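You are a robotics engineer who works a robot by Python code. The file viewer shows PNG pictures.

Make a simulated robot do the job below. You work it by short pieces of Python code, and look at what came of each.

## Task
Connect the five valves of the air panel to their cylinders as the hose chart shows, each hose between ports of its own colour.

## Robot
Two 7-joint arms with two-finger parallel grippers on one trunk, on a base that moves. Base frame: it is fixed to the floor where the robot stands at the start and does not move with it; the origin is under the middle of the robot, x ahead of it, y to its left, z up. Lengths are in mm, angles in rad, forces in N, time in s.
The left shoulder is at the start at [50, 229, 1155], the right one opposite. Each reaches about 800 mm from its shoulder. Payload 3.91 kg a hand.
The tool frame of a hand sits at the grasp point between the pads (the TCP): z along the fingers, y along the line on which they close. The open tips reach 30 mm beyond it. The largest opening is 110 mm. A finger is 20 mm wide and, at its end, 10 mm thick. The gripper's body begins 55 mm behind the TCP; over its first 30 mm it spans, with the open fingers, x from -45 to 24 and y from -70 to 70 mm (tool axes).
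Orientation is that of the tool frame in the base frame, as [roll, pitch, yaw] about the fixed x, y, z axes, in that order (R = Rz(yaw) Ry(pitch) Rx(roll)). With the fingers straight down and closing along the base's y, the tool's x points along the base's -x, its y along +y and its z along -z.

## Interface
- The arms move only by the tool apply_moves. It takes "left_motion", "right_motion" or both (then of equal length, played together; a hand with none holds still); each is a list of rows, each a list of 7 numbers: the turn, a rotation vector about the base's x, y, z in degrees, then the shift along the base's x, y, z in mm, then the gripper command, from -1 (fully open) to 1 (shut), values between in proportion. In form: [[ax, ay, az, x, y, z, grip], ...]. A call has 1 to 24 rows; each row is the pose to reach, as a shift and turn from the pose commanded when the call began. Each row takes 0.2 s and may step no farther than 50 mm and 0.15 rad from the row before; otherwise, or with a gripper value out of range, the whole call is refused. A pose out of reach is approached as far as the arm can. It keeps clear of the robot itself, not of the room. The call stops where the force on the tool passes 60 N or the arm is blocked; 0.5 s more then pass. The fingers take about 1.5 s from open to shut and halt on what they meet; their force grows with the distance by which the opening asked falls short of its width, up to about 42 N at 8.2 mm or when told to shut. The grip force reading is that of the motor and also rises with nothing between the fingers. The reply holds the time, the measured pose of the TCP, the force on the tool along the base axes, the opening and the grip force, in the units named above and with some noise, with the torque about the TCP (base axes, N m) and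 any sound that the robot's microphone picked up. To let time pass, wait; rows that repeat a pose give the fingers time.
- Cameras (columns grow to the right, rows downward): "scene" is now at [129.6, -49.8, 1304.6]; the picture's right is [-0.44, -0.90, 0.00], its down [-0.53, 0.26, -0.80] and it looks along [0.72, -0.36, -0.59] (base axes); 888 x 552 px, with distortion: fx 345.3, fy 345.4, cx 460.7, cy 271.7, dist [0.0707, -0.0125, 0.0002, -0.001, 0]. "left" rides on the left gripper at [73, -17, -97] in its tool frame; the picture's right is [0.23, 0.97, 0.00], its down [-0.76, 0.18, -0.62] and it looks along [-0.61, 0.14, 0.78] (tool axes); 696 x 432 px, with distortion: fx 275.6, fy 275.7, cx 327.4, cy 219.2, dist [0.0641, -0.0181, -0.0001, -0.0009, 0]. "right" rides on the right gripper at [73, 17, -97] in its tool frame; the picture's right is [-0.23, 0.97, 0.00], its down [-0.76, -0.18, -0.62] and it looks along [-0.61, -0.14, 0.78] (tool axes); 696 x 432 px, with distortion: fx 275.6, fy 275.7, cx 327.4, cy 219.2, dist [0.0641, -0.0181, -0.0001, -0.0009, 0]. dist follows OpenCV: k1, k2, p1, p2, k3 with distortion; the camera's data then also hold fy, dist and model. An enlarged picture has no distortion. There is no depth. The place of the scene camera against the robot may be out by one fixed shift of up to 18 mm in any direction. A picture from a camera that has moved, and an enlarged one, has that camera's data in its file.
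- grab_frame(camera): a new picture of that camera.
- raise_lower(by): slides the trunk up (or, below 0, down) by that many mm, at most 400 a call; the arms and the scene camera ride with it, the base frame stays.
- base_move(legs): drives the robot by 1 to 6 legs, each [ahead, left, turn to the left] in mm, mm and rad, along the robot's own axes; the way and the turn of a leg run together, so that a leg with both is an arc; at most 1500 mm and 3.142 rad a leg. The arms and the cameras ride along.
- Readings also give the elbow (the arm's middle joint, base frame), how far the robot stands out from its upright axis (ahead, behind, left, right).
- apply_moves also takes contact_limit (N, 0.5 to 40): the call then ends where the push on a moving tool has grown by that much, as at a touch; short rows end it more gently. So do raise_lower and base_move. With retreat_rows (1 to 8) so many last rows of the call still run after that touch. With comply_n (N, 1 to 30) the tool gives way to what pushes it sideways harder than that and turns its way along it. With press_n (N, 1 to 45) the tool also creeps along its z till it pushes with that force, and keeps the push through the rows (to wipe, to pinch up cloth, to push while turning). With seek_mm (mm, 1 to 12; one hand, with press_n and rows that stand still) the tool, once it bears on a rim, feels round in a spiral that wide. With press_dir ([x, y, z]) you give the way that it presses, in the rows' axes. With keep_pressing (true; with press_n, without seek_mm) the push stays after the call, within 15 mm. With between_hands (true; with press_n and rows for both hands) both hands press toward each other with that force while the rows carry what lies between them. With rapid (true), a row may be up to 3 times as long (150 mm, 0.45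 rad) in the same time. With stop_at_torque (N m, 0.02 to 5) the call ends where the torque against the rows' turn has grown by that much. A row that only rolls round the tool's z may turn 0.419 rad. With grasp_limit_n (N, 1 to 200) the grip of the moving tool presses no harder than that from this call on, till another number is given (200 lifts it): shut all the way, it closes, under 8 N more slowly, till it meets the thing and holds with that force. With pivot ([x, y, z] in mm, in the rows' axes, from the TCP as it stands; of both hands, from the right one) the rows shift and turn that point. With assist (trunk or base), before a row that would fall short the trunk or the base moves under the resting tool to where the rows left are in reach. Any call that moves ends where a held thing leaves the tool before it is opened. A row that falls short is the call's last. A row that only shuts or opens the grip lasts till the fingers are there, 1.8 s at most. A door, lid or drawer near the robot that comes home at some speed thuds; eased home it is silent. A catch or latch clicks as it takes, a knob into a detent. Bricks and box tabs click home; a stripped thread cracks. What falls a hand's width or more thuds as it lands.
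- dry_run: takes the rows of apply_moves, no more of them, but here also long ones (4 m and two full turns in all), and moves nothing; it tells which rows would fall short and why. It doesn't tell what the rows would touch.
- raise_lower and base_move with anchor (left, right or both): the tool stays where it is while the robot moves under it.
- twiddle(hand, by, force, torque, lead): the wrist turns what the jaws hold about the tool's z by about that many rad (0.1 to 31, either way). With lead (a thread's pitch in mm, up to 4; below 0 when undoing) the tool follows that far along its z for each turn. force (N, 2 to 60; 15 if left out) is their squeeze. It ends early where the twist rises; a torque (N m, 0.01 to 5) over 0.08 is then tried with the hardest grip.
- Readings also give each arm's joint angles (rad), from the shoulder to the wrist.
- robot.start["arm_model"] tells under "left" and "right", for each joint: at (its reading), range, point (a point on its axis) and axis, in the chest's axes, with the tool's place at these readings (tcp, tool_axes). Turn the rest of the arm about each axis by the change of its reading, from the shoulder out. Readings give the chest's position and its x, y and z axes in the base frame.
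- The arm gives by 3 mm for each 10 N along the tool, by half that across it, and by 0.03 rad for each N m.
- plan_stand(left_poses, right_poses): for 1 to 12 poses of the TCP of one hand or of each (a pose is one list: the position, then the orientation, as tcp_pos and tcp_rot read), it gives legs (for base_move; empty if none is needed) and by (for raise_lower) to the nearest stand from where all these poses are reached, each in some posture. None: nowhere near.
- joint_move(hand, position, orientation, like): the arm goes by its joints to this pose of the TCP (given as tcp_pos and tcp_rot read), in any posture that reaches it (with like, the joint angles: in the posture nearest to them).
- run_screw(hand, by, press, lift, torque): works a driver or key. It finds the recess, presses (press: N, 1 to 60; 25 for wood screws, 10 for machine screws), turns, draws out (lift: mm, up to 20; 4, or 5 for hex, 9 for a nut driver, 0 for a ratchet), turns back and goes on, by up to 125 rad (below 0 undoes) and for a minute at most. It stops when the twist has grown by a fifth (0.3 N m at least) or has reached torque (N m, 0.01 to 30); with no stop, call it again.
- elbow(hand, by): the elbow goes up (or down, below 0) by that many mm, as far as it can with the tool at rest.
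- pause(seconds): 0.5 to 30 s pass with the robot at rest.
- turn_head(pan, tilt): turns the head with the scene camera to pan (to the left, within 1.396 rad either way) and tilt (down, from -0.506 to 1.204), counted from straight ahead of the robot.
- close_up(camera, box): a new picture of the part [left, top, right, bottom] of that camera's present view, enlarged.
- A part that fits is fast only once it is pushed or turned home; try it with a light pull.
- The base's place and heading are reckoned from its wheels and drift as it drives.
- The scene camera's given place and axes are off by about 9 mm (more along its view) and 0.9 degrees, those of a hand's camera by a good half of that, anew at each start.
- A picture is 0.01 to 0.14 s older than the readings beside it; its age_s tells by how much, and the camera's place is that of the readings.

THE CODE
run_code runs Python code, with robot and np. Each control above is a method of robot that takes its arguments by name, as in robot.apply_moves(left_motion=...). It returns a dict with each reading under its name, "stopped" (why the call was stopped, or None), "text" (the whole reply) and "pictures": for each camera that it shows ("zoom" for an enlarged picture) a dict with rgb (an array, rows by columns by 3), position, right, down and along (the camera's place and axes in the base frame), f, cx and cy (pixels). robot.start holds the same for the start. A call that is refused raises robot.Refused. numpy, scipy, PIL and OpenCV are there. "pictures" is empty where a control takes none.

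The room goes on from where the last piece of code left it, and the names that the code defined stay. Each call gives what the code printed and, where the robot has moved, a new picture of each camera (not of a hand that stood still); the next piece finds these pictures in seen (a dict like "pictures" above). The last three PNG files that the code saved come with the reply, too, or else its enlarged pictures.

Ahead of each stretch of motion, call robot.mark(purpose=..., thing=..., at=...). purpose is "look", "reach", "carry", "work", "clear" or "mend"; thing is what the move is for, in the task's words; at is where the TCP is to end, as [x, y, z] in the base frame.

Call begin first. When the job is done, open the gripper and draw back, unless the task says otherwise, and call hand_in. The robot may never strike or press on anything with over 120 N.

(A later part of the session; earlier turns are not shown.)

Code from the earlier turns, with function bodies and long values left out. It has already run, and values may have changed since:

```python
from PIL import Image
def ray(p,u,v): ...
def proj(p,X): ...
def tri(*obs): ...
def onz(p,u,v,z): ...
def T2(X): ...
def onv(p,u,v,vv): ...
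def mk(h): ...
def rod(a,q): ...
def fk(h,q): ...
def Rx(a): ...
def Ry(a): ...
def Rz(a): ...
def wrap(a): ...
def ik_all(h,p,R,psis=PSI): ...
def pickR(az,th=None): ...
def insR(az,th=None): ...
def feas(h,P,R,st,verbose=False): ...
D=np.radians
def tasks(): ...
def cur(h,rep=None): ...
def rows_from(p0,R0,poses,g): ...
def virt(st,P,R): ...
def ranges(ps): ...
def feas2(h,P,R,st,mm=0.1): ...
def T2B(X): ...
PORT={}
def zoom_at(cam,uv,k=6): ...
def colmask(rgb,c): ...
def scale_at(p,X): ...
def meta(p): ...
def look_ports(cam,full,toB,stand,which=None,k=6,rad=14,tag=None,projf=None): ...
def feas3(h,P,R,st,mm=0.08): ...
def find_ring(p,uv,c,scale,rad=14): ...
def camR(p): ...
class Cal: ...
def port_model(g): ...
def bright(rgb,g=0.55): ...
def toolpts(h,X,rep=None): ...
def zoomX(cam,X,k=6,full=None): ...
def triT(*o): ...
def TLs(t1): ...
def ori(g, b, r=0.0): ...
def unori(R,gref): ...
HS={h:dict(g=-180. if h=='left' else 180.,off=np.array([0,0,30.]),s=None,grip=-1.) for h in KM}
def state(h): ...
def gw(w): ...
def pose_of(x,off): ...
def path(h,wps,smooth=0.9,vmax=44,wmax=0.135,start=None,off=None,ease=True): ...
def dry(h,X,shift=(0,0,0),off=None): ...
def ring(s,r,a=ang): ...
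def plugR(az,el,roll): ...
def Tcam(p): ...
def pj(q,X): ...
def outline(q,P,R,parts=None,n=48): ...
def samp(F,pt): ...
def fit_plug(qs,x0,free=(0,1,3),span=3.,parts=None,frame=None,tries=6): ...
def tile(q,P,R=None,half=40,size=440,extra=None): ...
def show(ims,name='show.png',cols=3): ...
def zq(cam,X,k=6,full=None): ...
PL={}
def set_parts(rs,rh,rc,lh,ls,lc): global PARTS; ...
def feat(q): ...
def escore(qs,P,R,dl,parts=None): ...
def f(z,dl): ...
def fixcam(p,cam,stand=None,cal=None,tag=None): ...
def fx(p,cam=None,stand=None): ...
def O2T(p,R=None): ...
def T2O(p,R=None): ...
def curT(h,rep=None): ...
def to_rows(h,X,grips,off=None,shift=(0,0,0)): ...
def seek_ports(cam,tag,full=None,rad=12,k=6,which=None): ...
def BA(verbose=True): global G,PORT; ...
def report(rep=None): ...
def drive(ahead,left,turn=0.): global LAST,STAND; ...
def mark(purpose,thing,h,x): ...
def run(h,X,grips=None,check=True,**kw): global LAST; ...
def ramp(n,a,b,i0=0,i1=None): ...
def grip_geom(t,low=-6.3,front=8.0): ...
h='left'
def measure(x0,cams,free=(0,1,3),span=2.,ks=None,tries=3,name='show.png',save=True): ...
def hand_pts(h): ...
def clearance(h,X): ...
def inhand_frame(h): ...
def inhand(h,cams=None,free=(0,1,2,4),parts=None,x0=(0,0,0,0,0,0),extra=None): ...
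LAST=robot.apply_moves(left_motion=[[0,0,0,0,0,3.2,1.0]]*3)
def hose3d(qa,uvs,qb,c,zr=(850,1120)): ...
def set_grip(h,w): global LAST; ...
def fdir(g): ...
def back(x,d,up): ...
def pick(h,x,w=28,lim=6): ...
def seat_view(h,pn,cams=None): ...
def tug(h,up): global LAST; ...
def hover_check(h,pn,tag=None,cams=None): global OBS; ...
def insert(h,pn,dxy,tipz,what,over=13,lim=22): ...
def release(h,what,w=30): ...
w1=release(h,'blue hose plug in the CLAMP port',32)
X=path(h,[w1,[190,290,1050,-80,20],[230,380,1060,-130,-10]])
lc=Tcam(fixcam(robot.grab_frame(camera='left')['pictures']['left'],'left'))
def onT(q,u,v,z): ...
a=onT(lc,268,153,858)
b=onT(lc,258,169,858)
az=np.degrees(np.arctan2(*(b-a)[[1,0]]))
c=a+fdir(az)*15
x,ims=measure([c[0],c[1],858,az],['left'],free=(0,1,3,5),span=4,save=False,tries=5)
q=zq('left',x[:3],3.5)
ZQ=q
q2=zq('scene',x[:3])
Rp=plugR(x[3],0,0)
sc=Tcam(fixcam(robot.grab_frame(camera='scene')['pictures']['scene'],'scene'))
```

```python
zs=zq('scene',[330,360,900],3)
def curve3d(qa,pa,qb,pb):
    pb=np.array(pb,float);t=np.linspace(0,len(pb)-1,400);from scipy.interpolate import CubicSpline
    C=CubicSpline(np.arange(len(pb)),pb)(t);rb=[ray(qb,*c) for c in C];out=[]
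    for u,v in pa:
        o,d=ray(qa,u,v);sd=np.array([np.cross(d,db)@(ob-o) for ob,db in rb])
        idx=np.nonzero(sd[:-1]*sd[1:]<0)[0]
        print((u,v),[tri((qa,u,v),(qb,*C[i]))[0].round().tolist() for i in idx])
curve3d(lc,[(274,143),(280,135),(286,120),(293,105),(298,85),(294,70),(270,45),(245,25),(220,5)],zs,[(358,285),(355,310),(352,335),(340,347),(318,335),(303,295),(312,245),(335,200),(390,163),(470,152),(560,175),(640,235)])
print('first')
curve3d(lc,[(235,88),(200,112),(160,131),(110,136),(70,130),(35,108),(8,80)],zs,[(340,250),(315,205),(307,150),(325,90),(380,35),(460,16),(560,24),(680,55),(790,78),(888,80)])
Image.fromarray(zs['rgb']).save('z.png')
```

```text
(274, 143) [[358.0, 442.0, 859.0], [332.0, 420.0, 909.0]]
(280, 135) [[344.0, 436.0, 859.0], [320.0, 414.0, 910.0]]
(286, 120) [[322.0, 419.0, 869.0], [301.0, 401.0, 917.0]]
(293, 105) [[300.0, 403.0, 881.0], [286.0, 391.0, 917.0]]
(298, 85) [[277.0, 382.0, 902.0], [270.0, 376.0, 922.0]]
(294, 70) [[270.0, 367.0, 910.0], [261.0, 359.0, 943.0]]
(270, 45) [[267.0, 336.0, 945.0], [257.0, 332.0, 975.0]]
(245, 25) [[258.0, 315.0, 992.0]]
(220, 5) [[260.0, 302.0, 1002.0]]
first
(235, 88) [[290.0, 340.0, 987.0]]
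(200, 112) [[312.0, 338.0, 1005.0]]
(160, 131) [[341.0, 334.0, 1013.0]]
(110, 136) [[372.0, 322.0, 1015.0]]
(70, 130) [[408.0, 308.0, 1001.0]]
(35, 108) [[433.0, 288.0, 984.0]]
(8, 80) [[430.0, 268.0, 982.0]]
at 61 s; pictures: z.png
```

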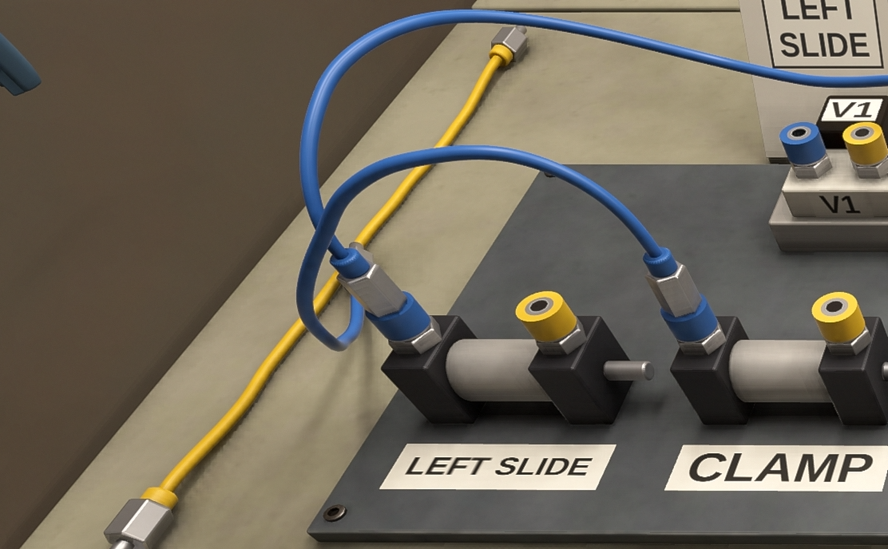

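```python
HS[h]['off'],HS[h]['s']=grip_geom(60);HS[h]['th']=60
x=PL['SBf'];gp=np.array([x[0],x[1],858,-161,-30,0]);hov=gp+[0,0,30,0,0,0]
X=path(h,[[350,445,985,-155,-24],hov]);print(len(X),clearance(h,X))
for carry in ([[385,450,960,-155,-28],[330,420,1075,-110,5],[350,300,1085,-55,38],[410,190,1030,-22,58]],[[385,450,960,-155,-28],[300,430,1060,-120,0],[320,300,1090,-55,38],[405,190,1030,-22,58]]):
    print(dry(h,list(X[::3])+[gp]+carry+[[425,177,936,-20,60]]))
mark('reach','far plug of the blue hose for V1',h,gp)
if run(h,X,gw(28)):
    report();x,ims=measure(PL['SBf'],['left'],free=(0,1,3),span=2.5)
```

```text
8 {'wall': 24.0, 'rail': 833.0, 'table': 90.0, 'chart': 91.0, 'ports': 50.0}
every row is in reach
every row is in reach
t 62.6 stopped: None
EXTRA {"left joints allow a turn about the tool's z of": [0.175, -6.109]}
left x [ 389.5  456.9  889.7 -160.6  -30.1   -0.2] w 27.9 gf 0.0 F [ 0.2  0.4 -0.3] q [ 1.27  1.02 -1.36  1.05 -1.9   0.97 -2.72] E [ -14.  402. 1116.]
right x [  43.8 -399.6 1172.7  180.7   -0.    -0. ] w 109.7 gf 0.1 F [-0.4  0.  -0.1] q [ 0.1   1.99  0.57  2.13 -0.83  1.85 -2.37] E [-169. -593. 1298.]
chest [-227.8  -82.8 1161.4]
plug [390.15 459.47 858.    31.24   0.     2.44] 0.556
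at 63 s; pictures: scene, left, show.png
```

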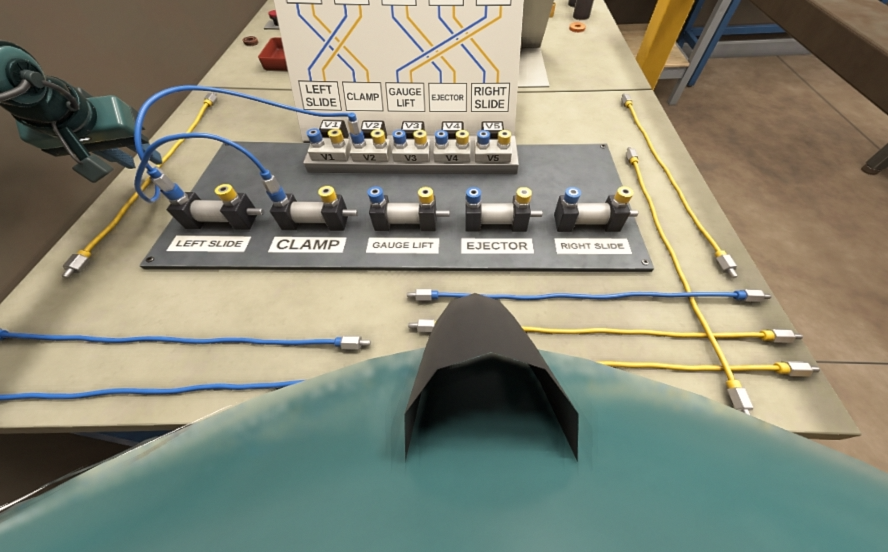

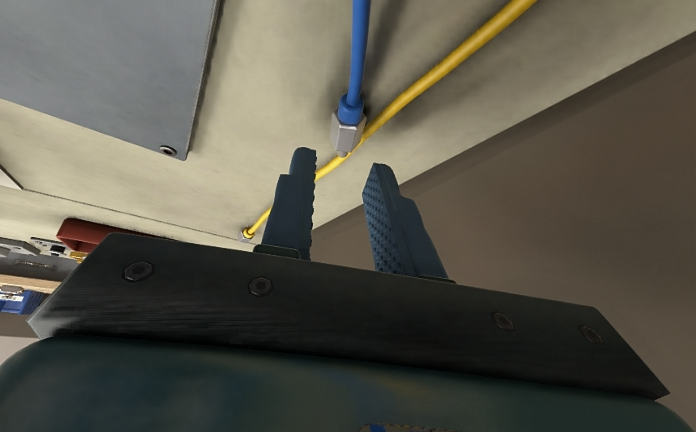

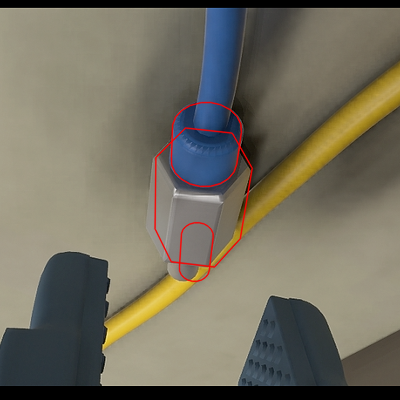

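```python
gp=np.array([394.8,449.4,857.3,-159,-30,0])
X=path(h,[[390.5,457.8,864,-160,-30],[394.3,450.3,862.5,-159,-30],gp],vmax=7,smooth=0.35);print(X.round(1))
ok=run(h,X,gw(28),check=False,contact_limit=6);print((state(h)-gp).round(1),LAST['left_wrist_force'])
if ok:
    set_grip(h,0);print(LAST['left_gripper_width'])
    x,(P,R),qs=inhand(h,['left'],free=(1,2));show([tile(q,P,R,size=600) for q in qs])
```

```text
[[ 389.6  457.   886.6 -160.5  -30.1   -0.2]
 [ 389.9  457.2  880.  -160.4  -30.    -0.1]
 [ 390.2  457.5  873.  -160.2  -30.    -0.1]
 [ 390.6  457.4  866.  -160.   -30.    -0. ]
 [ 393.2  452.5  862.8 -159.3  -30.    -0. ]
 [ 394.6  449.8  859.3 -159.   -30.     0. ]
 [ 394.8  449.4  857.3 -159.   -30.     0. ]]
STOPPED stopped in row 7 (left hand): the force on the tool changed by as much as was asked; the commanded pose now lies on the row's line, as far along as the tool got
[-0.4  2.9  5.6 -0.1 -0.   0.2] [0.1, 0.5, 1.4]
at 65 s; pictures: scene, left
```

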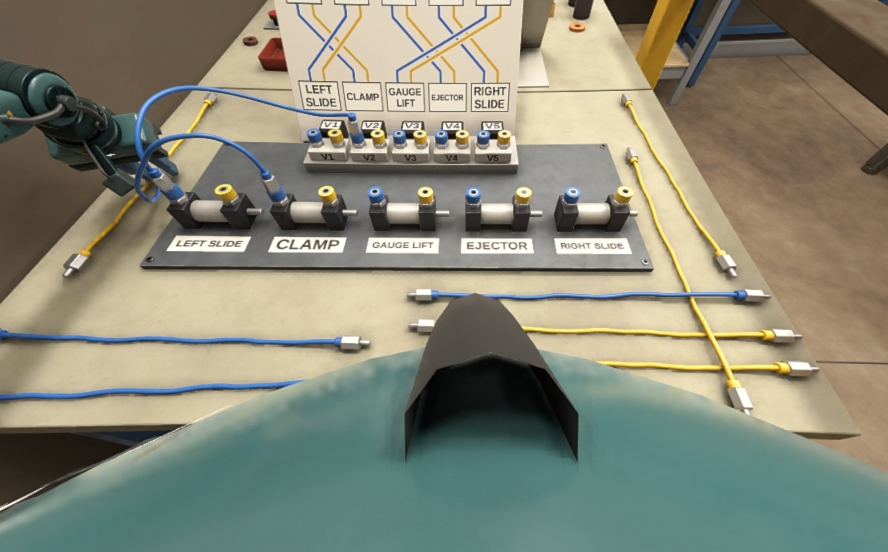

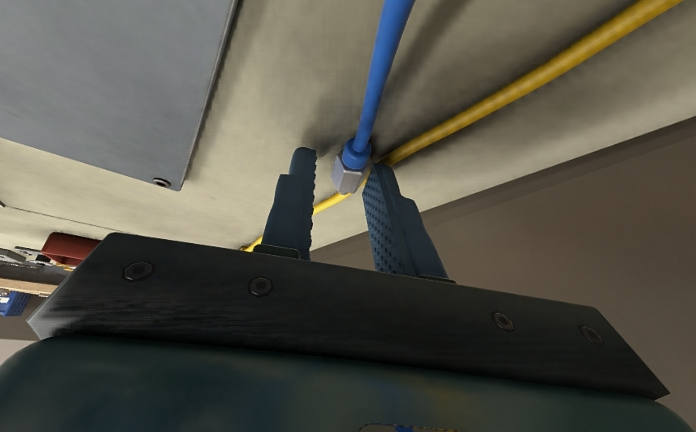

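```python
report()
q=zq('left',state(h)[:3],4);ZQ=q
x,ims=measure([392,455,858,25],['left'],free=(0,1,3,5),span=2.5,save=False)
Image.fromarray(bright(q['rgb'],0.6)).resize((1044,651),Image.BICUBIC).save('z.png');show(ims)
```

```text
t 65.0 stopped: stopped in row 7 (left hand): the force on the tool changed by as much as was asked; the commanded pose now lies on the row's line, as far along as the tool got
EXTRA {"left joints allow a turn about the tool's z of": [0.349, -6.109], 'stopped in row 7 (left hand)': "the force on the tool changed by as much as was asked; the commanded pose now lies on the row's line, as far along as the tool got"}
left x [ 394.4  452.3  862.9 -159.1  -30.     0.2] w 28.0 gf 0.5 F [-0.1  0.5  1.4] q [ 1.23  0.98 -1.36  1.01 -1.92  0.92 -2.68] E [  -5.  397. 1103.]
right x [  43.5 -399.8 1172.5  180.7   -0.    -0. ] w 109.7 gf 0.1 F [ 0.2 -1.2 -0.3] q [ 0.1   1.99  0.57  2.13 -0.83  1.85 -2.37] E [-169. -593. 1298.]
chest [-228.   -83.  1161.3]
plug [390.95 455.42 858.    25.37   0.     1.02] 0.608
at 65 s; pictures: z.png, show.png
```

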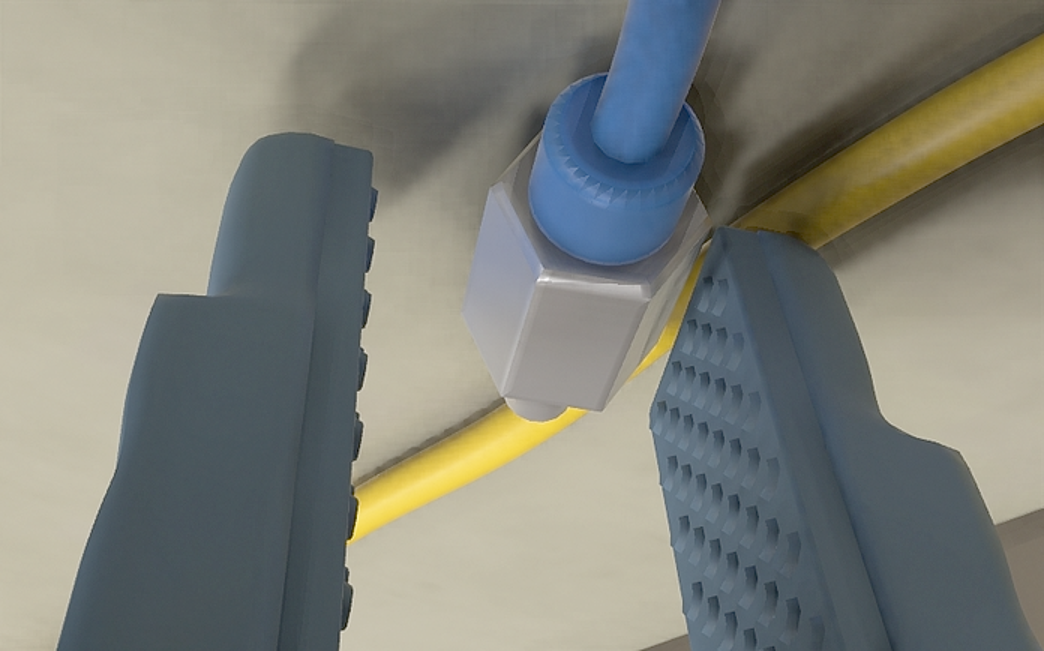

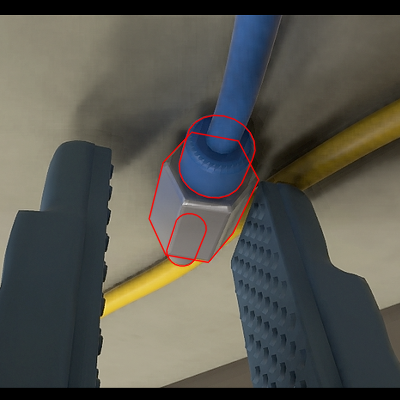

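```python
gp=np.array([397.2,439.5,858.3,-159,-30,0])
X=np.array([[394.4,452.3,864.8,-159,-30,0],[395.8,446,864.5,-159,-30,0],[397.2,439.5,864,-159,-30,0],[397.2,439.5,863,-159,-30,0],[397.2,439.5,860,-159,-30,0],gp])
mark('mend','far plug of the blue hose, off the yellow hose',h,gp)
ok=run(h,X,gw(28),check=False,contact_limit=6);print((state(h)-gp).round(1),LAST['left_wrist_force'])
q=zq('left',state(h)[:3],4)
x,ims=measure([395,444,858,23],['left'],free=(0,1,3,5),span=2.5,save=False)
Image.fromarray(bright(q['rgb'],0.6)).save('z.png');show(ims)
```

```text
[ 0.3 -1.2 -1.6 -0.1 -0.   0.2] [0.6, 0.2, 0.3]
plug [394.21 443.66 858.    32.05   0.   -20.27] 0.523
at 67 s; pictures: scene, left, z.png, show.png
```

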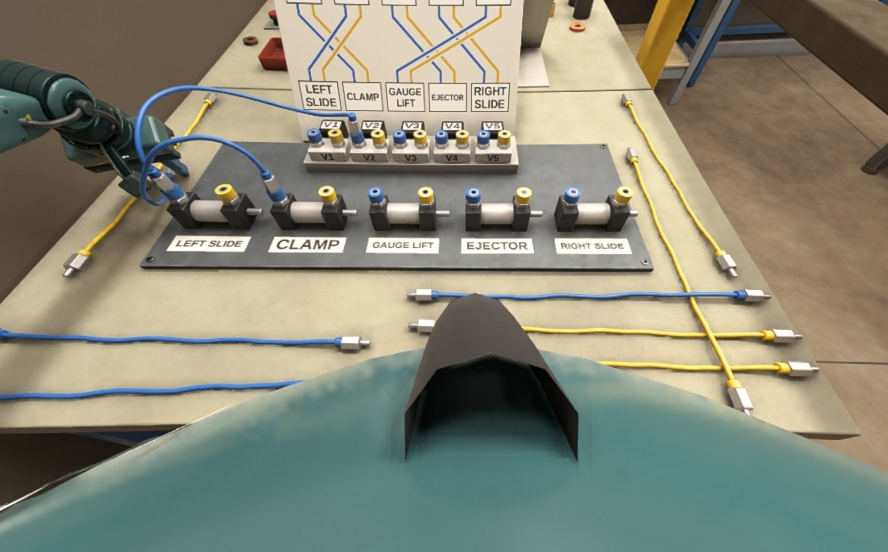

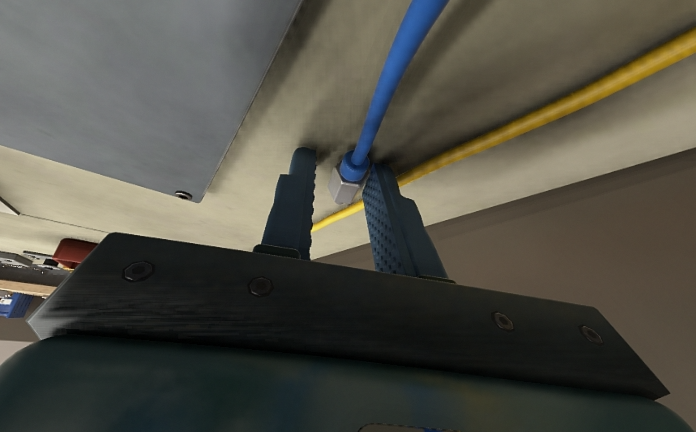

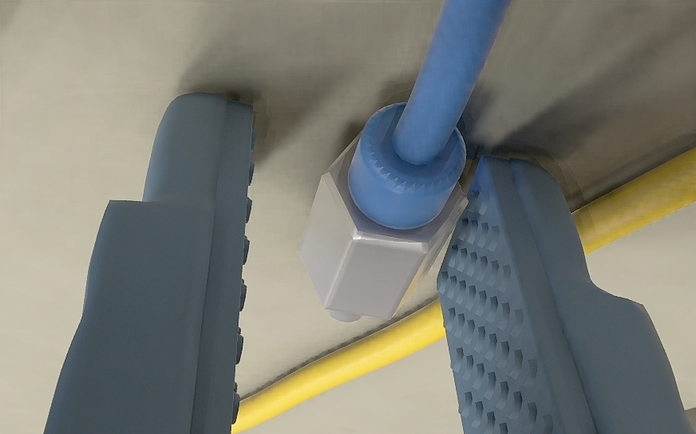

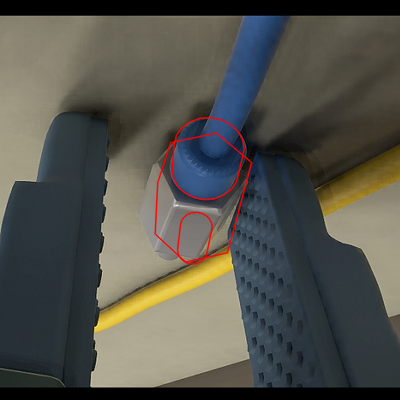

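```python
set_grip(h,0);print(LAST['left_gripper_width'])
x,(P,R),qs=inhand(h,['left'],free=(1,2,5),x0=(0,0.8,0,0,0,-20))
if 14<LAST['left_gripper_width']<19:
    port=PORT['V1b'];hov=np.array([port[0],port[1],port[2]+23.6+9,-20,60,0])
    X=path(h,[[385,447,960,-155,-28],[300,425,1060,-120,0],[320,300,1090,-55,38],[378,195,1020,-24,58],[392,184,966,-20,60],hov],smooth=0.7);print(len(X),clearance(h,X))
    mark('carry','blue hose plug to the blue port of V1',h,hov-[0,0,21,0,0,0])
    if run(h,X):
        report()
        tip,ims=hover_check(h,'V1b','left7');show(ims)
```

```text
16.5
in hand [  0.    -0.08   0.63   0.     0.   -14.65] 0.479 tip [419.7 446.4 857.4] axis [0.94 0.35 0.  ]
26 {'wall': 38.0, 'rail': 674.0, 'table': 78.0, 'chart': 60.0, 'ports': 3.0}
t 73.4 stopped: None
EXTRA {"left joints allow a turn about the tool's z of": [4.538, -3.665]}
left x [426.1 176.6 956.1 -20.1  59.9   0.3] w 16.5 gf 42.1 F [-0.5  0.3  0.2] q [ 1.01  0.95 -1.09  1.62 -2.25  0.59  0.42] E [ -14.  391. 1068.]
right x [  43.8 -399.6 1172.5  180.7   -0.    -0. ] w 109.7 gf 0.1 F [ 0.3  0.1 -0.2] q [ 0.1   1.98  0.57  2.14 -0.84  1.84 -2.37] E [-169. -593. 1298.]
chest [-226.9  -83.3 1163.5]
[('V2y', np.float64(1.1)), ('V3b', np.float64(1.2)), ('V3y', np.float64(1.3)), ('V4b', np.float64(1.4)), ('V4y', np.float64(1.6)), ('V5b', np.float64(1.7)), ('V5y', np.float64(1.9))]
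G [424.52  14.42  -0.   924.72 924.76 144.04  -0.01  35.99 144.95  73.97] -0.14 sd [0.62 0.55 0.   0.92 0.91] cost 22.2 437
tag [0.33 0.   0.64]
in hand [0.93 1.7  1.69 0.   0.   0.  ] 0.438 tip [424.  175.8 931.6] axis [ 0.    0.01 -1.  ]
port [424.91 176.38 924.72] port-tip [ 0.95  0.59 -6.86] port-nominal [-1.21 -0.3  -7.79]
at 73 s; pictures: scene, left, show.png
```

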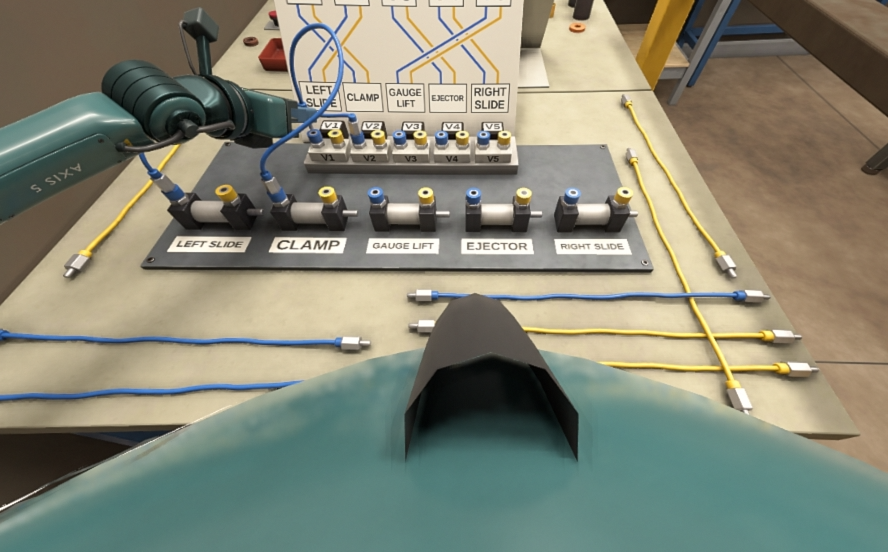

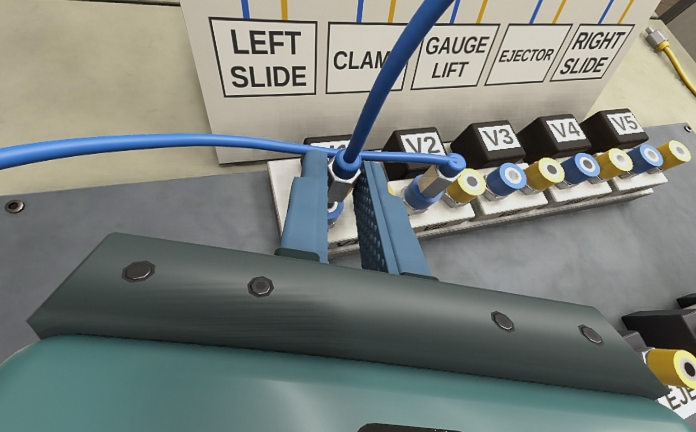

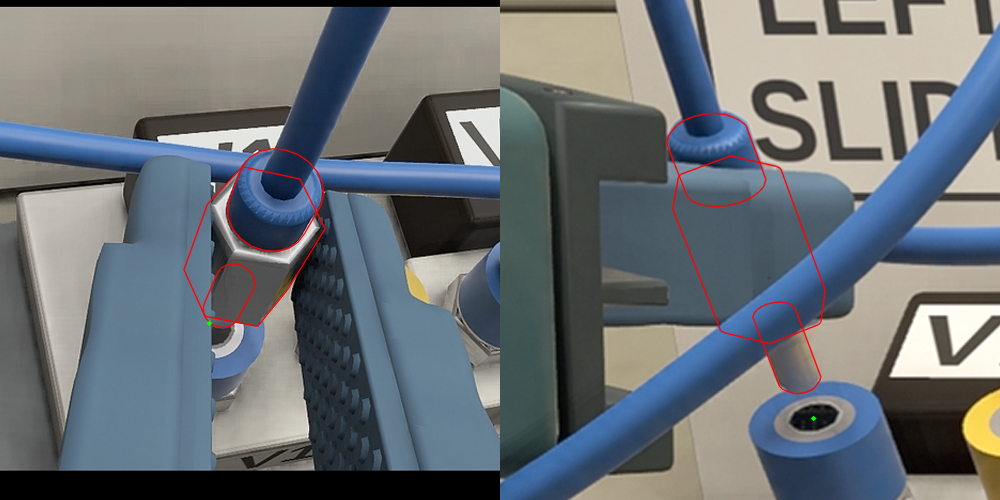

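```python
def insert(h,pn,dxy,tipz,what,over=13,lim=24):
    port=PORT[pn];x=state(h);gap=tipz-port[2]
    a=x.copy();a[:2]+=dxy;a[2]-=max(gap-2.5,0);b=a.copy();b[2]=x[2]-gap-12.6-over
    X=np.array([a]+[a+(b-a)*(i+1)/8 for i in range(8)])
    mark('work',what,h,b+[0,0,over,0,0,0])
    run(h,X,check=False,contact_limit=lim)
    s=state(h);depth=x[2]-s[2]-gap;F=LAST[h+'_wrist_force']
    print('depth',round(depth,1),'moved',(s-x).round(1),'F',F,'heard',LAST.get('heard'),'stopped',LAST['stopped'])
    if 'snap' not in str(LAST.get('heard')) or LAST['stopped']: return False
    return tug(h,(s[2]-b[2])+4.0)
ok=insert(h,'V1b',[0.7,0.2],931.6,'blue hose plug into the blue port of V1');print(ok)
show(seat_view(h,'V1b'))
```

```text
depth 11.1 moved [  0.9  -0.7 -18.    0.2   1.3   0.2] F [-0.8, 2.1, 14.6] heard snap stopped None
tug force [4.06, -1.54, -6.8] [3.9, -1.5, -7.0] rise -0.8 None
True
at 77 s; pictures: scene, left, show.png
```

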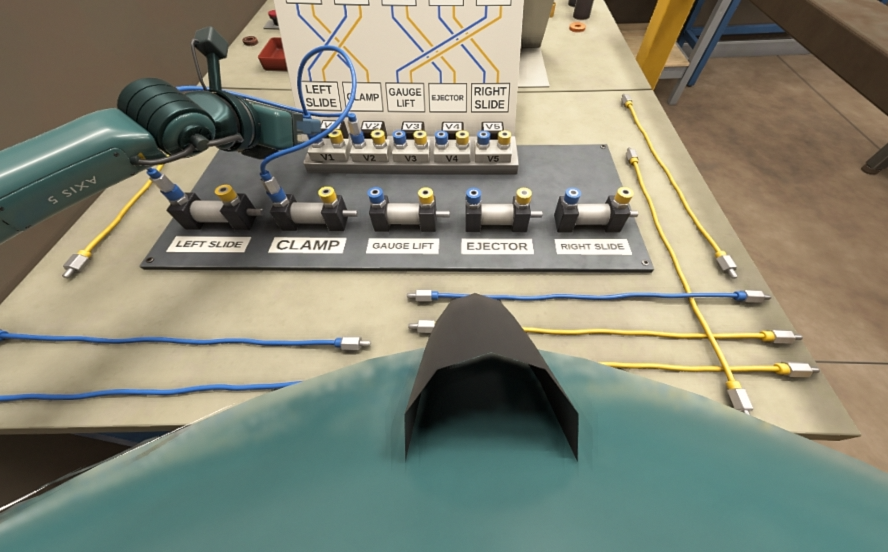

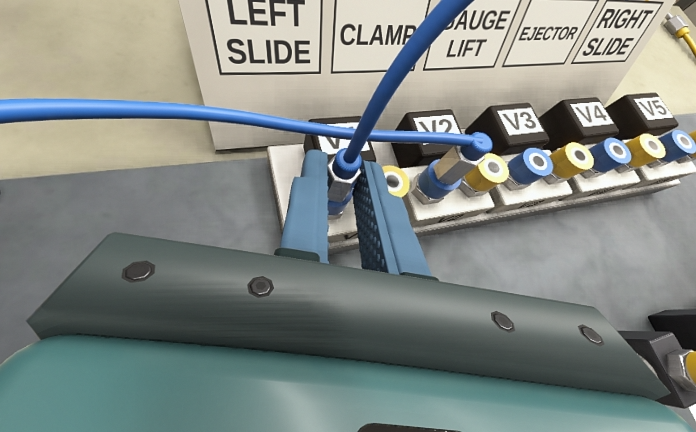

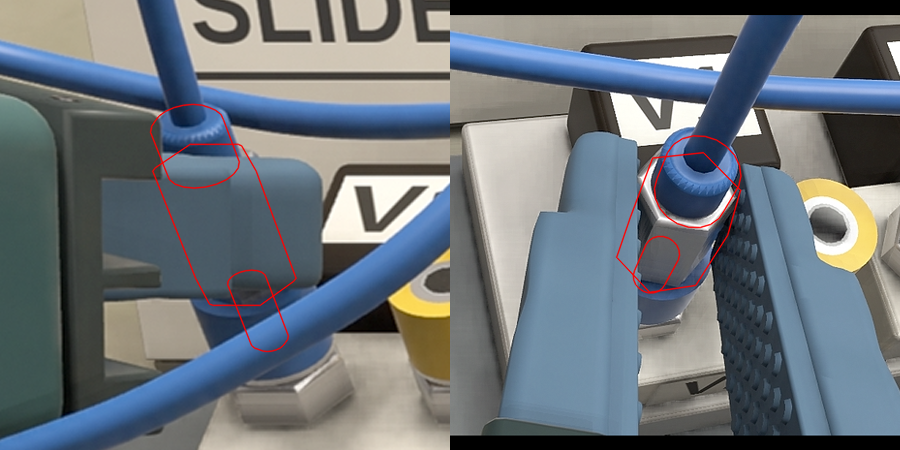

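```python
ZAX=858.0
def goto_pick(h,x,t,via,what,w=32,up=34,after=(),dg=0):
    HS[h]['off'],HS[h]['s']=grip_geom(t);HS[h]['th']=t
    gref=via[-1][3] if len(via) else HS[h]['g']
    g=gref+np.degrees(wrap(D(x[3]+180+dg-gref)))
    gp=np.array([x[0],x[1],x[2],g,t-90,0]);hov=back(gp,-5,up)
    X=path(h,list(via)+[hov]);print(len(X),clearance(h,X))
    if len(after):
        t_=dry(h,list(X[len(X)%3::3])+[gp]+list(after))
        if 'every row' not in t_: print('AFTER',t_);return False
    mark('reach',what,h,gp)
    return run(h,X,ramp(len(X),HS[h]['grip'],gw(w),min(3,len(X)-1),min(8,len(X)-1)))
w1=release(h,'blue hose plug in V1',26)
x=PL['L2i'].copy();x[2]=ZAX
if goto_pick(h,x,60,[w1,[300,240,1040,-20,45],[150,200,1010,30,5],[80,95,940,80,-26]],'middle blue hose for V4 and RIGHT SLIDE, inner plug',after=[[75,40,930,85,-25],[110,-150,990,20,15],[250,-232,995,-30,55],[281,-238,936,-35,60]]):
    report();x,ims=measure(x,['left','scene'],free=(0,1,2,3),save=False)
    show(ims+seat_view(h,'V1b',['scene'])[0:0]+[tile(zq('scene',PORT['V1b']+[0,-36,11]),PORT['V1b']+[0,-36,11],None,size=400,half=60)])
```

```text
23 {'wall': 214.0, 'rail': 617.0, 'table': 94.0, 'chart': 73.0, 'ports': 16.0}
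t 83.1 stopped: None
EXTRA {"left joints allow a turn about the tool's z of": [5.411, -0.349]}
left x [ 72.5  70.5 896.8  87.9 -29.7   0.3] w 31.5 gf 0.1 F [0.9 0.  0.1] q [ 0.89  1.23 -1.15  2.35 -1.59  1.13  2.53] E [ -83.  431. 1094.]
right x [  42.7 -400.  1173.   180.7    0.    -0. ] w 109.7 gf 0.0 F [0.3 0.6 0.6] q [ 0.1   1.98  0.57  2.14 -0.84  1.84 -2.36] E [-167. -590. 1302.]
chest [-228.1  -83.7 1166.5]
plug [ 72.5   63.56 858.83 -91.73   0.     0.  ] 0.447
at 83 s; pictures: scene, left, show.png
```

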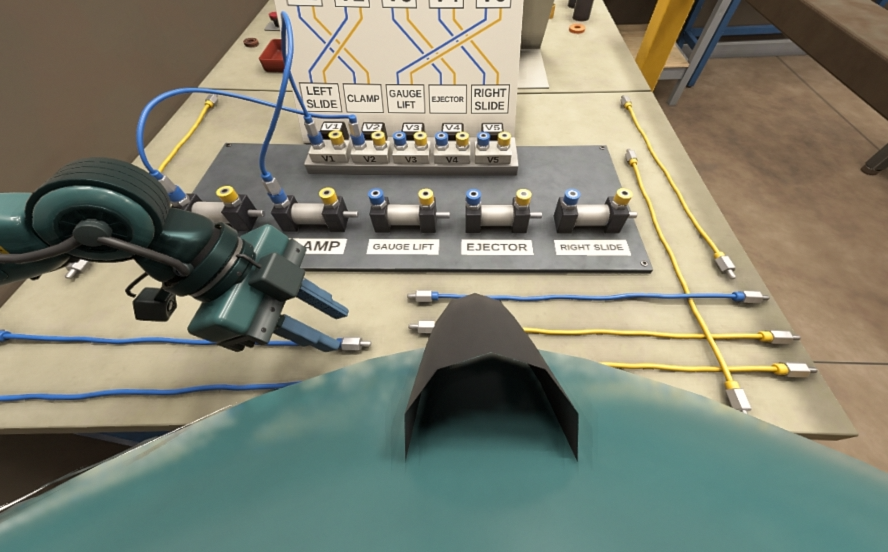

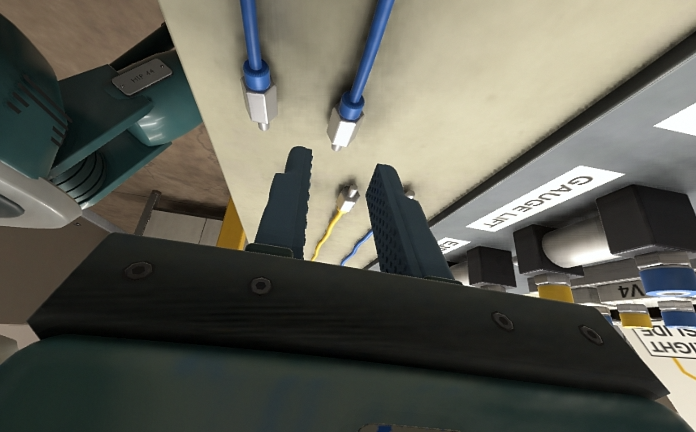

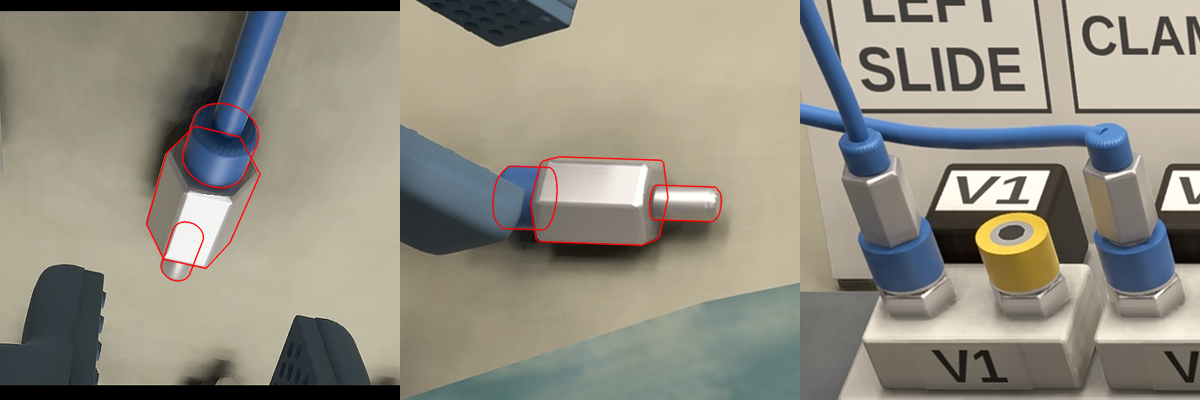

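```python
def carry(h,pn,g,via,what,tag=None,gap=9,smooth=0.9,last=20):
    port=PORT[pn];hov=np.array([port[0],port[1],port[2]+23.6+gap,g,HS[h]['th'],0])
    X=path(h,list(via)+([hov+[0,0,last,0,0,0]] if last else [])+[hov],smooth=smooth);print(len(X),clearance(h,X))
    mark('carry',what,h,hov-[0,0,12.6+gap,0,0,0])
    if not run(h,X): return None,None
    report()
    tip,ims=hover_check(h,pn,tag);show(ims);return tip,ims
x[2]=857.6
if pick(h,x,30):
    tip,ims=carry(h,'RSb',-35,[[75,40,930,85,-25],[110,-150,990,20,15],[250,-232,995,-30,55]],'blue hose plug to the RIGHT SLIDE blue port','left8')
```

```text
at pick [-1.  -0.1  0.3 -0.2  0.4 -0.3] None
width 16.9
23 {'wall': 329.0, 'rail': 277.0, 'table': 80.0, 'chart': 199.0, 'ports': 25.0}
t 90.7 stopped: None
EXTRA {"left joints allow a turn about the tool's z of": [1.745, -1.745]}
left x [ 280.8 -238.6  957.1  -34.9   60.5    0.2] w 16.9 gf 42.1 F [-0.3 -0.3 -0.6] q [ 1.62  0.06 -1.94  1.74 -2.77  0.95  1.67] E [ 126.  147. 1172.]
right x [  42.7 -400.1 1173.   180.7    0.    -0. ] w 109.7 gf 0.0 F [-0.3  0.7  0.1] q [ 0.1   1.98  0.57  2.14 -0.84  1.84 -2.36] E [-167. -590. 1302.]
chest [-228.1  -83.8 1166.3]
[('RSy', np.float64(1.3)), ('V5b', np.float64(1.6)), ('V5y', np.float64(1.5))]
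G [424.44  14.47  -0.   925.06 925.09 144.01  -0.01  35.99 144.94  73.97] -0.13 sd [0.62 0.54 0.   0.89 0.88] cost 25.1 449
tag [ 0.13  0.08 -1.16]
in hand [-2.16  0.12 -0.6   0.    0.    0.  ] 0.425 tip [ 281.5 -239.1  935.6] axis [ 0.01 -0.   -1.  ]
port [ 279.85 -238.11  925.09] port-tip [ -1.66   1.04 -10.53] port-nominal [-1.03  0.56 -8.36]
at 91 s; pictures: scene, left, show.png
```

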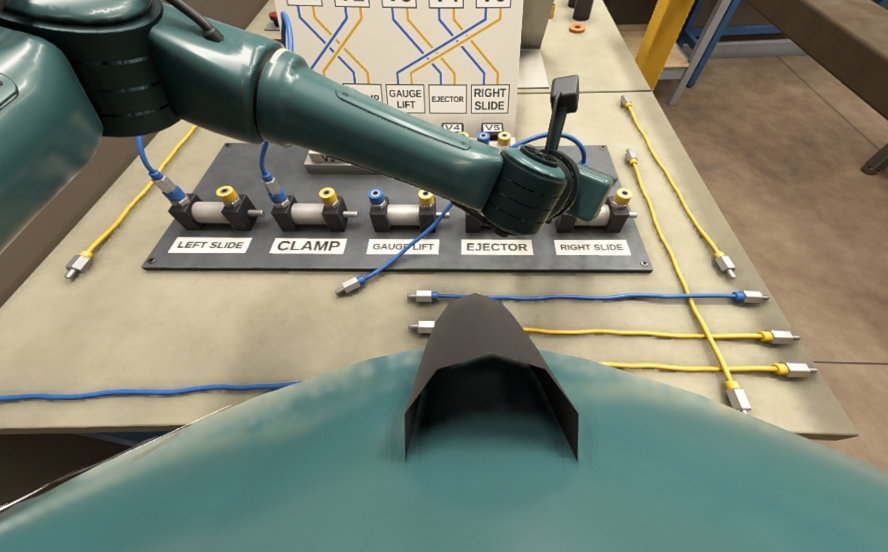

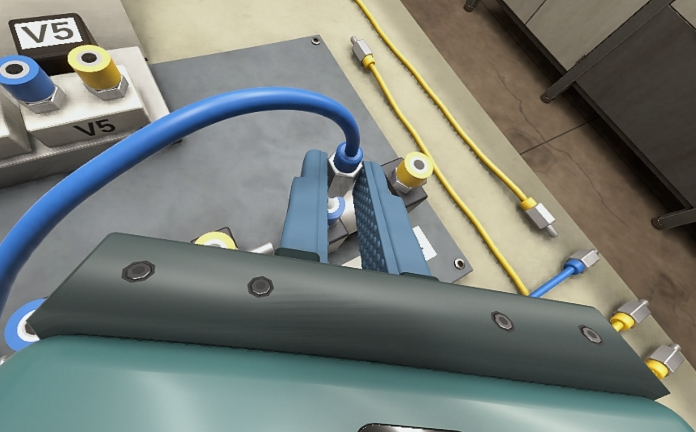

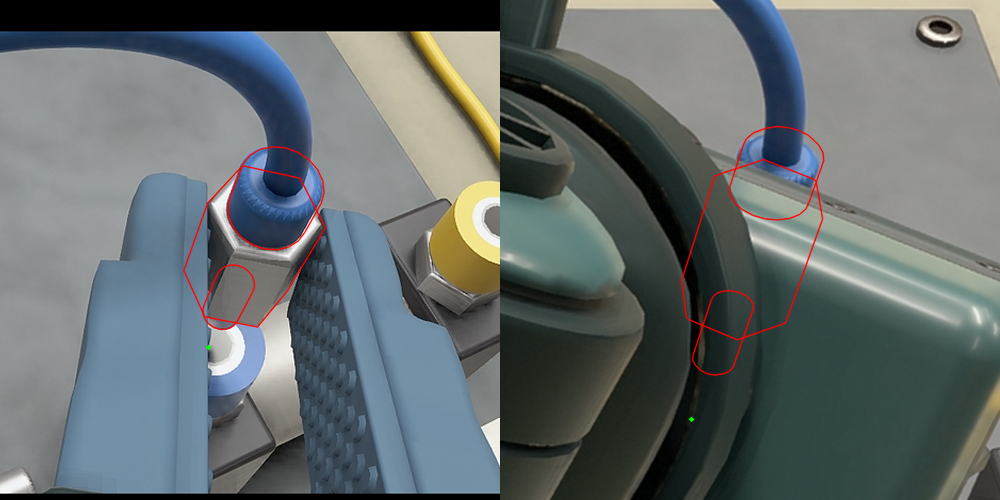

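```python
x,(P,R),qs=inhand(h,['left'],free=(1,2),x0=(-0.5,0,0,0,0,0))
x2,(P2,R2),qs2=inhand(h,['left','right'],free=(0,1,2),x0=x)
show([tile(q,P2,R2,size=500,half=40,extra=np.array([PORT['RSb']])) for q in qs2]);print(PORT['RSb'])
```

```text
in hand [-0.5   0.57 -1.7   0.    0.    0.  ] 0.515 tip [ 282.2 -240.1  934. ] axis [ 0.01 -0.   -1.  ]
in hand [-2.36  0.14 -0.69  0.    0.    0.  ] 0.331 tip [ 281.6 -239.2  935.8] axis [ 0.01 -0.   -1.  ]
[ 279.85 -238.11  925.09]
at 91 s; pictures: show.png
```

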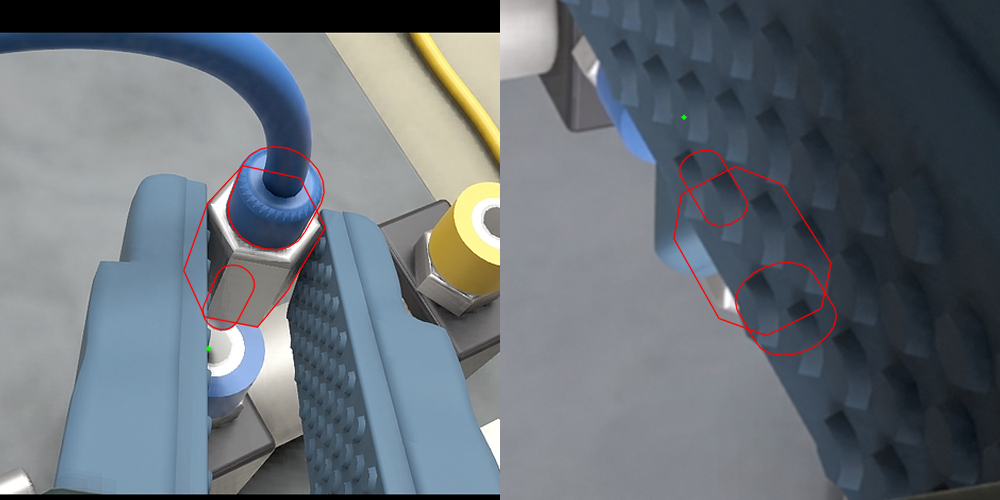

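```python
ok=insert(h,'RSb',[-2.0,1.1],934.8,'blue hose plug into the RIGHT SLIDE blue port');print(ok)
ims=seat_view(h,'RSb',['left'])
sc=Tcam(fixcam(robot.grab_frame(camera='scene')['pictures']['scene'],'scene'))
def guess(q,col,tip,z=None):
    z=z or ZAX;a=onT(q,*col,z);b=onT(q,*tip,z);az=np.degrees(np.arctan2(*(b-a)[[1,0]]));c=(a+b)/2-fdir(az)*2
    return [c[0],c[1],z,az]
x,i2=measure(guess(sc,(364,278),(336,293)),['scene'],span=5,save=False,tries=5);PL['L2o']=x
show([ims[0][25:425,25:425]]+i2)
```

```text
depth 13.4 moved [ -2.5   1.4 -23.1   0.2   1.4   0.3] F [1.1, 2.7, 21.5] heard snap stopped None
tug force [1.8, -3.46, -5.69] [1.7, -4.3, -6.8] rise 0.1 None
True
plug [162.34  82.62 858.   123.88   0.     0.  ] 0.611
at 94 s; pictures: scene, left, show.png
```

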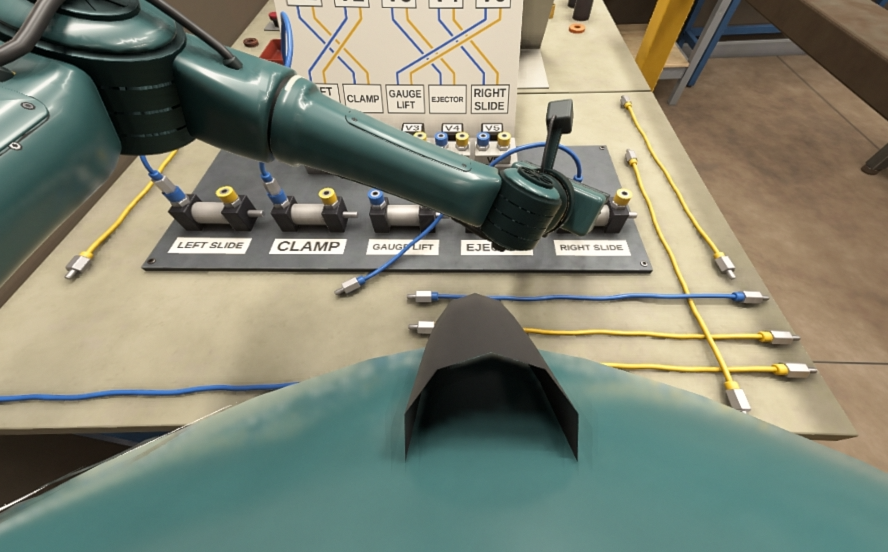

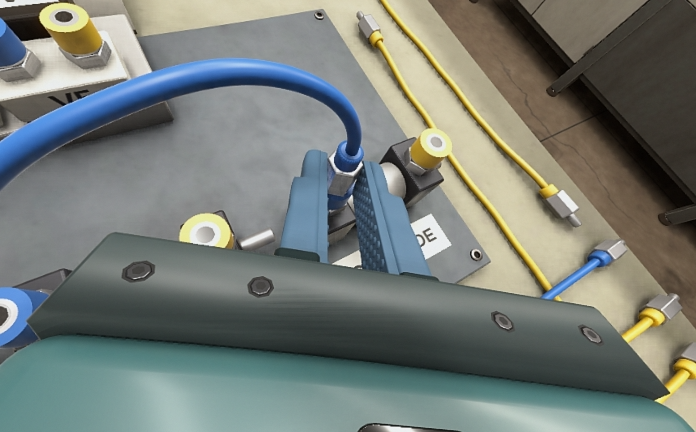

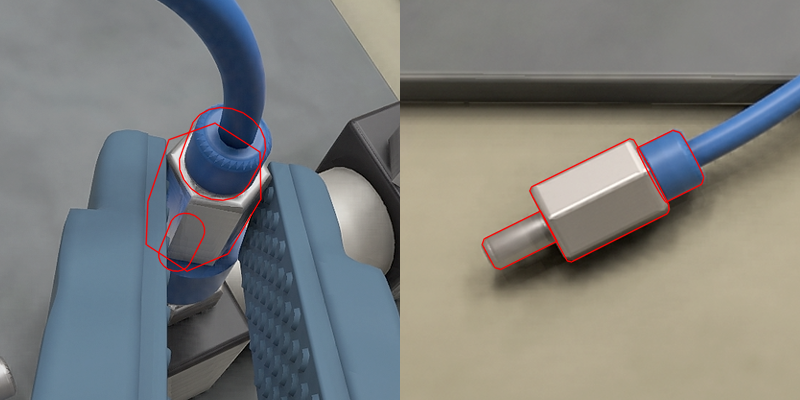

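```python
x,i2=measure([197,472,858,180],['scene'],span=3,save=False);PL['SYLn']=x
w1=release(h,'blue hose plug in the RIGHT SLIDE port',30)
HS[h]['off'],HS[h]['s']=grip_geom(60);HS[h]['th']=60
gp=np.array([x[0],x[1],859.3,-3,-30,6]);hov=gp+[0,-4,34,0,0,0]
X=path(h,[w1,[170,-120,1060,-22,32,0],[110,290,1030,-8,2,2],[150,455,975,-4,-22,6],hov]);print(len(X),clearance(h,X))
print(dry(h,list(X[::3])+[gp,gp+[-20,-5,60,0,5,0]]))
mark('reach','yellow hose at the left side, near plug',h,gp)
if run(h,X):
    report();x,ims=measure(x,['left','scene'],free=(0,1,2,3),save=False)
    x2,i3=measure(PL['L2o'],['scene','right'],free=(0,1,2,3),save=False);PL['L2o']=x2
    show(ims+i3,cols=2)
```

```text
plug [197.81 470.72 858.   179.49   0.     0.  ] 0.429
22 {'wall': 19.0, 'rail': 291.0, 'table': 96.0, 'chart': 138.0, 'ports': 14.0}
every row is in reach
t 100.0 stopped: None
EXTRA {"left joints allow a turn about the tool's z of": [2.793, -3.142]}
left x [195.5 468.  897.2  -2.9 -29.8   5.8] w 29.7 gf 0.0 F [-0.2 -1.  -0.2] q [ 1.56  0.92 -1.93  0.83 -1.51  1.8  -0.16] E [  20.  386. 1160.]
right x [  43.7 -399.3 1173.   180.7    0.    -0. ] w 109.7 gf 0.0 F [-0.7  0.   0.4] q [ 0.09  1.97  0.57  2.15 -0.85  1.84 -2.36] E [-170. -594. 1304.]
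chest [-226.8  -83.4 1169.4]
plug [197.37 472.28 859.29 179.67   0.     0.  ] 0.351
plug [160.7   81.65 860.74 124.21   0.     0.  ] 0.51
at 100 s; pictures: scene, left, show.png
```

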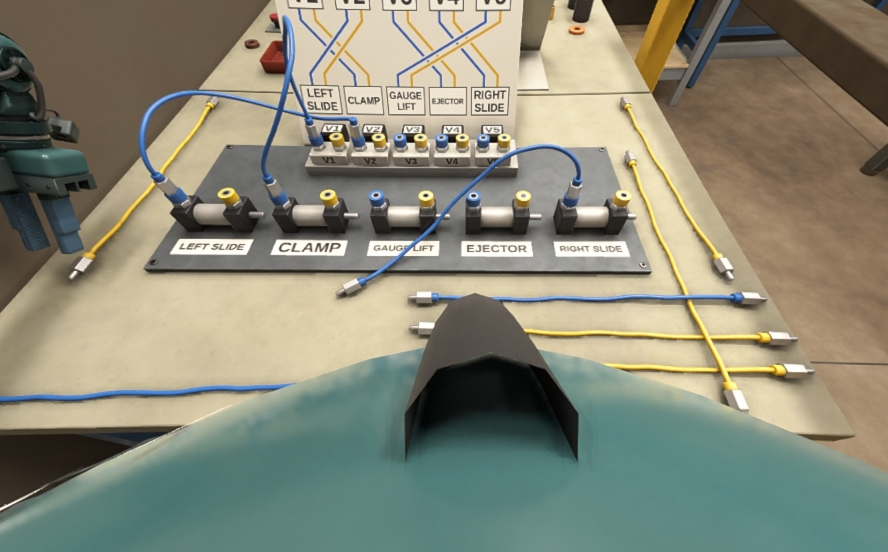

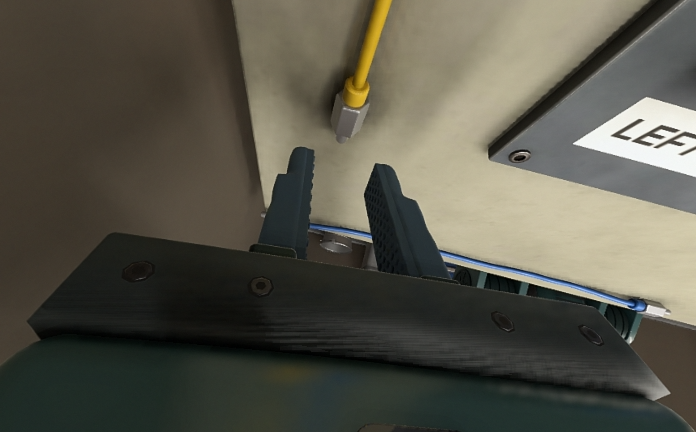

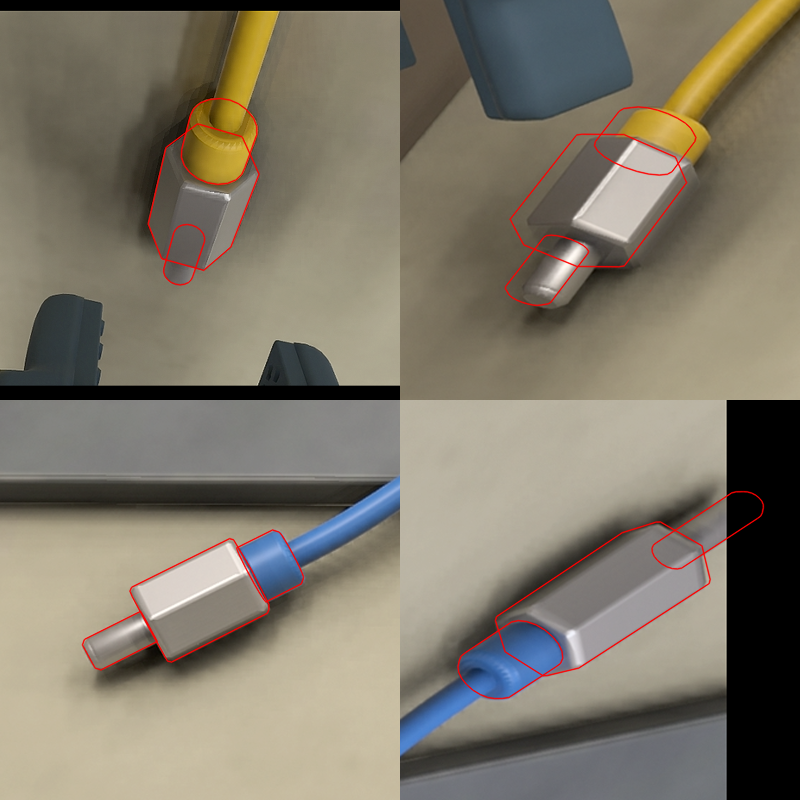

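```python
h='right'
x=PL['L2o'].copy();x[:3]=[162,82.3,858.3]
if goto_pick(h,x,55,[[90,-250,1160,90,-5],[140,-60,1080,0,-15],[160,60,960,-50,-30]],'free plug of the blue hose for V4',w=30,after=[[165,80,930,-55,-30],[230,30,1040,-25,10],[385,-40,1020,5,50],[424.4,-39.5,936,5,55]]):
    report();x,ims=measure(x,['right','scene'],free=(0,1,2,3),save=False)
    x1,i1=measure(list(x[:2])+[858]+list(x[3:]),['right'],free=(0,1,3),save=False)
    show(ims+i1)
```

```text
34 {'wall': 439.0, 'rail': 154.0, 'table': 83.0, 'chart': 209.0, 'ports': 24.0}
AFTER right hand would fall short: row 6, 7, 8, 9, 10, 11, 12, 13, 14, 15, 16 (row 6: joint 2 at its end (1 is at the shoulder); short by 19.0 mm and 0.122 rad; another posture of the arm reaches the last pose; with assist the robot looks for a place from which the rows are in reach)
at 100 s; pictures: scene
```

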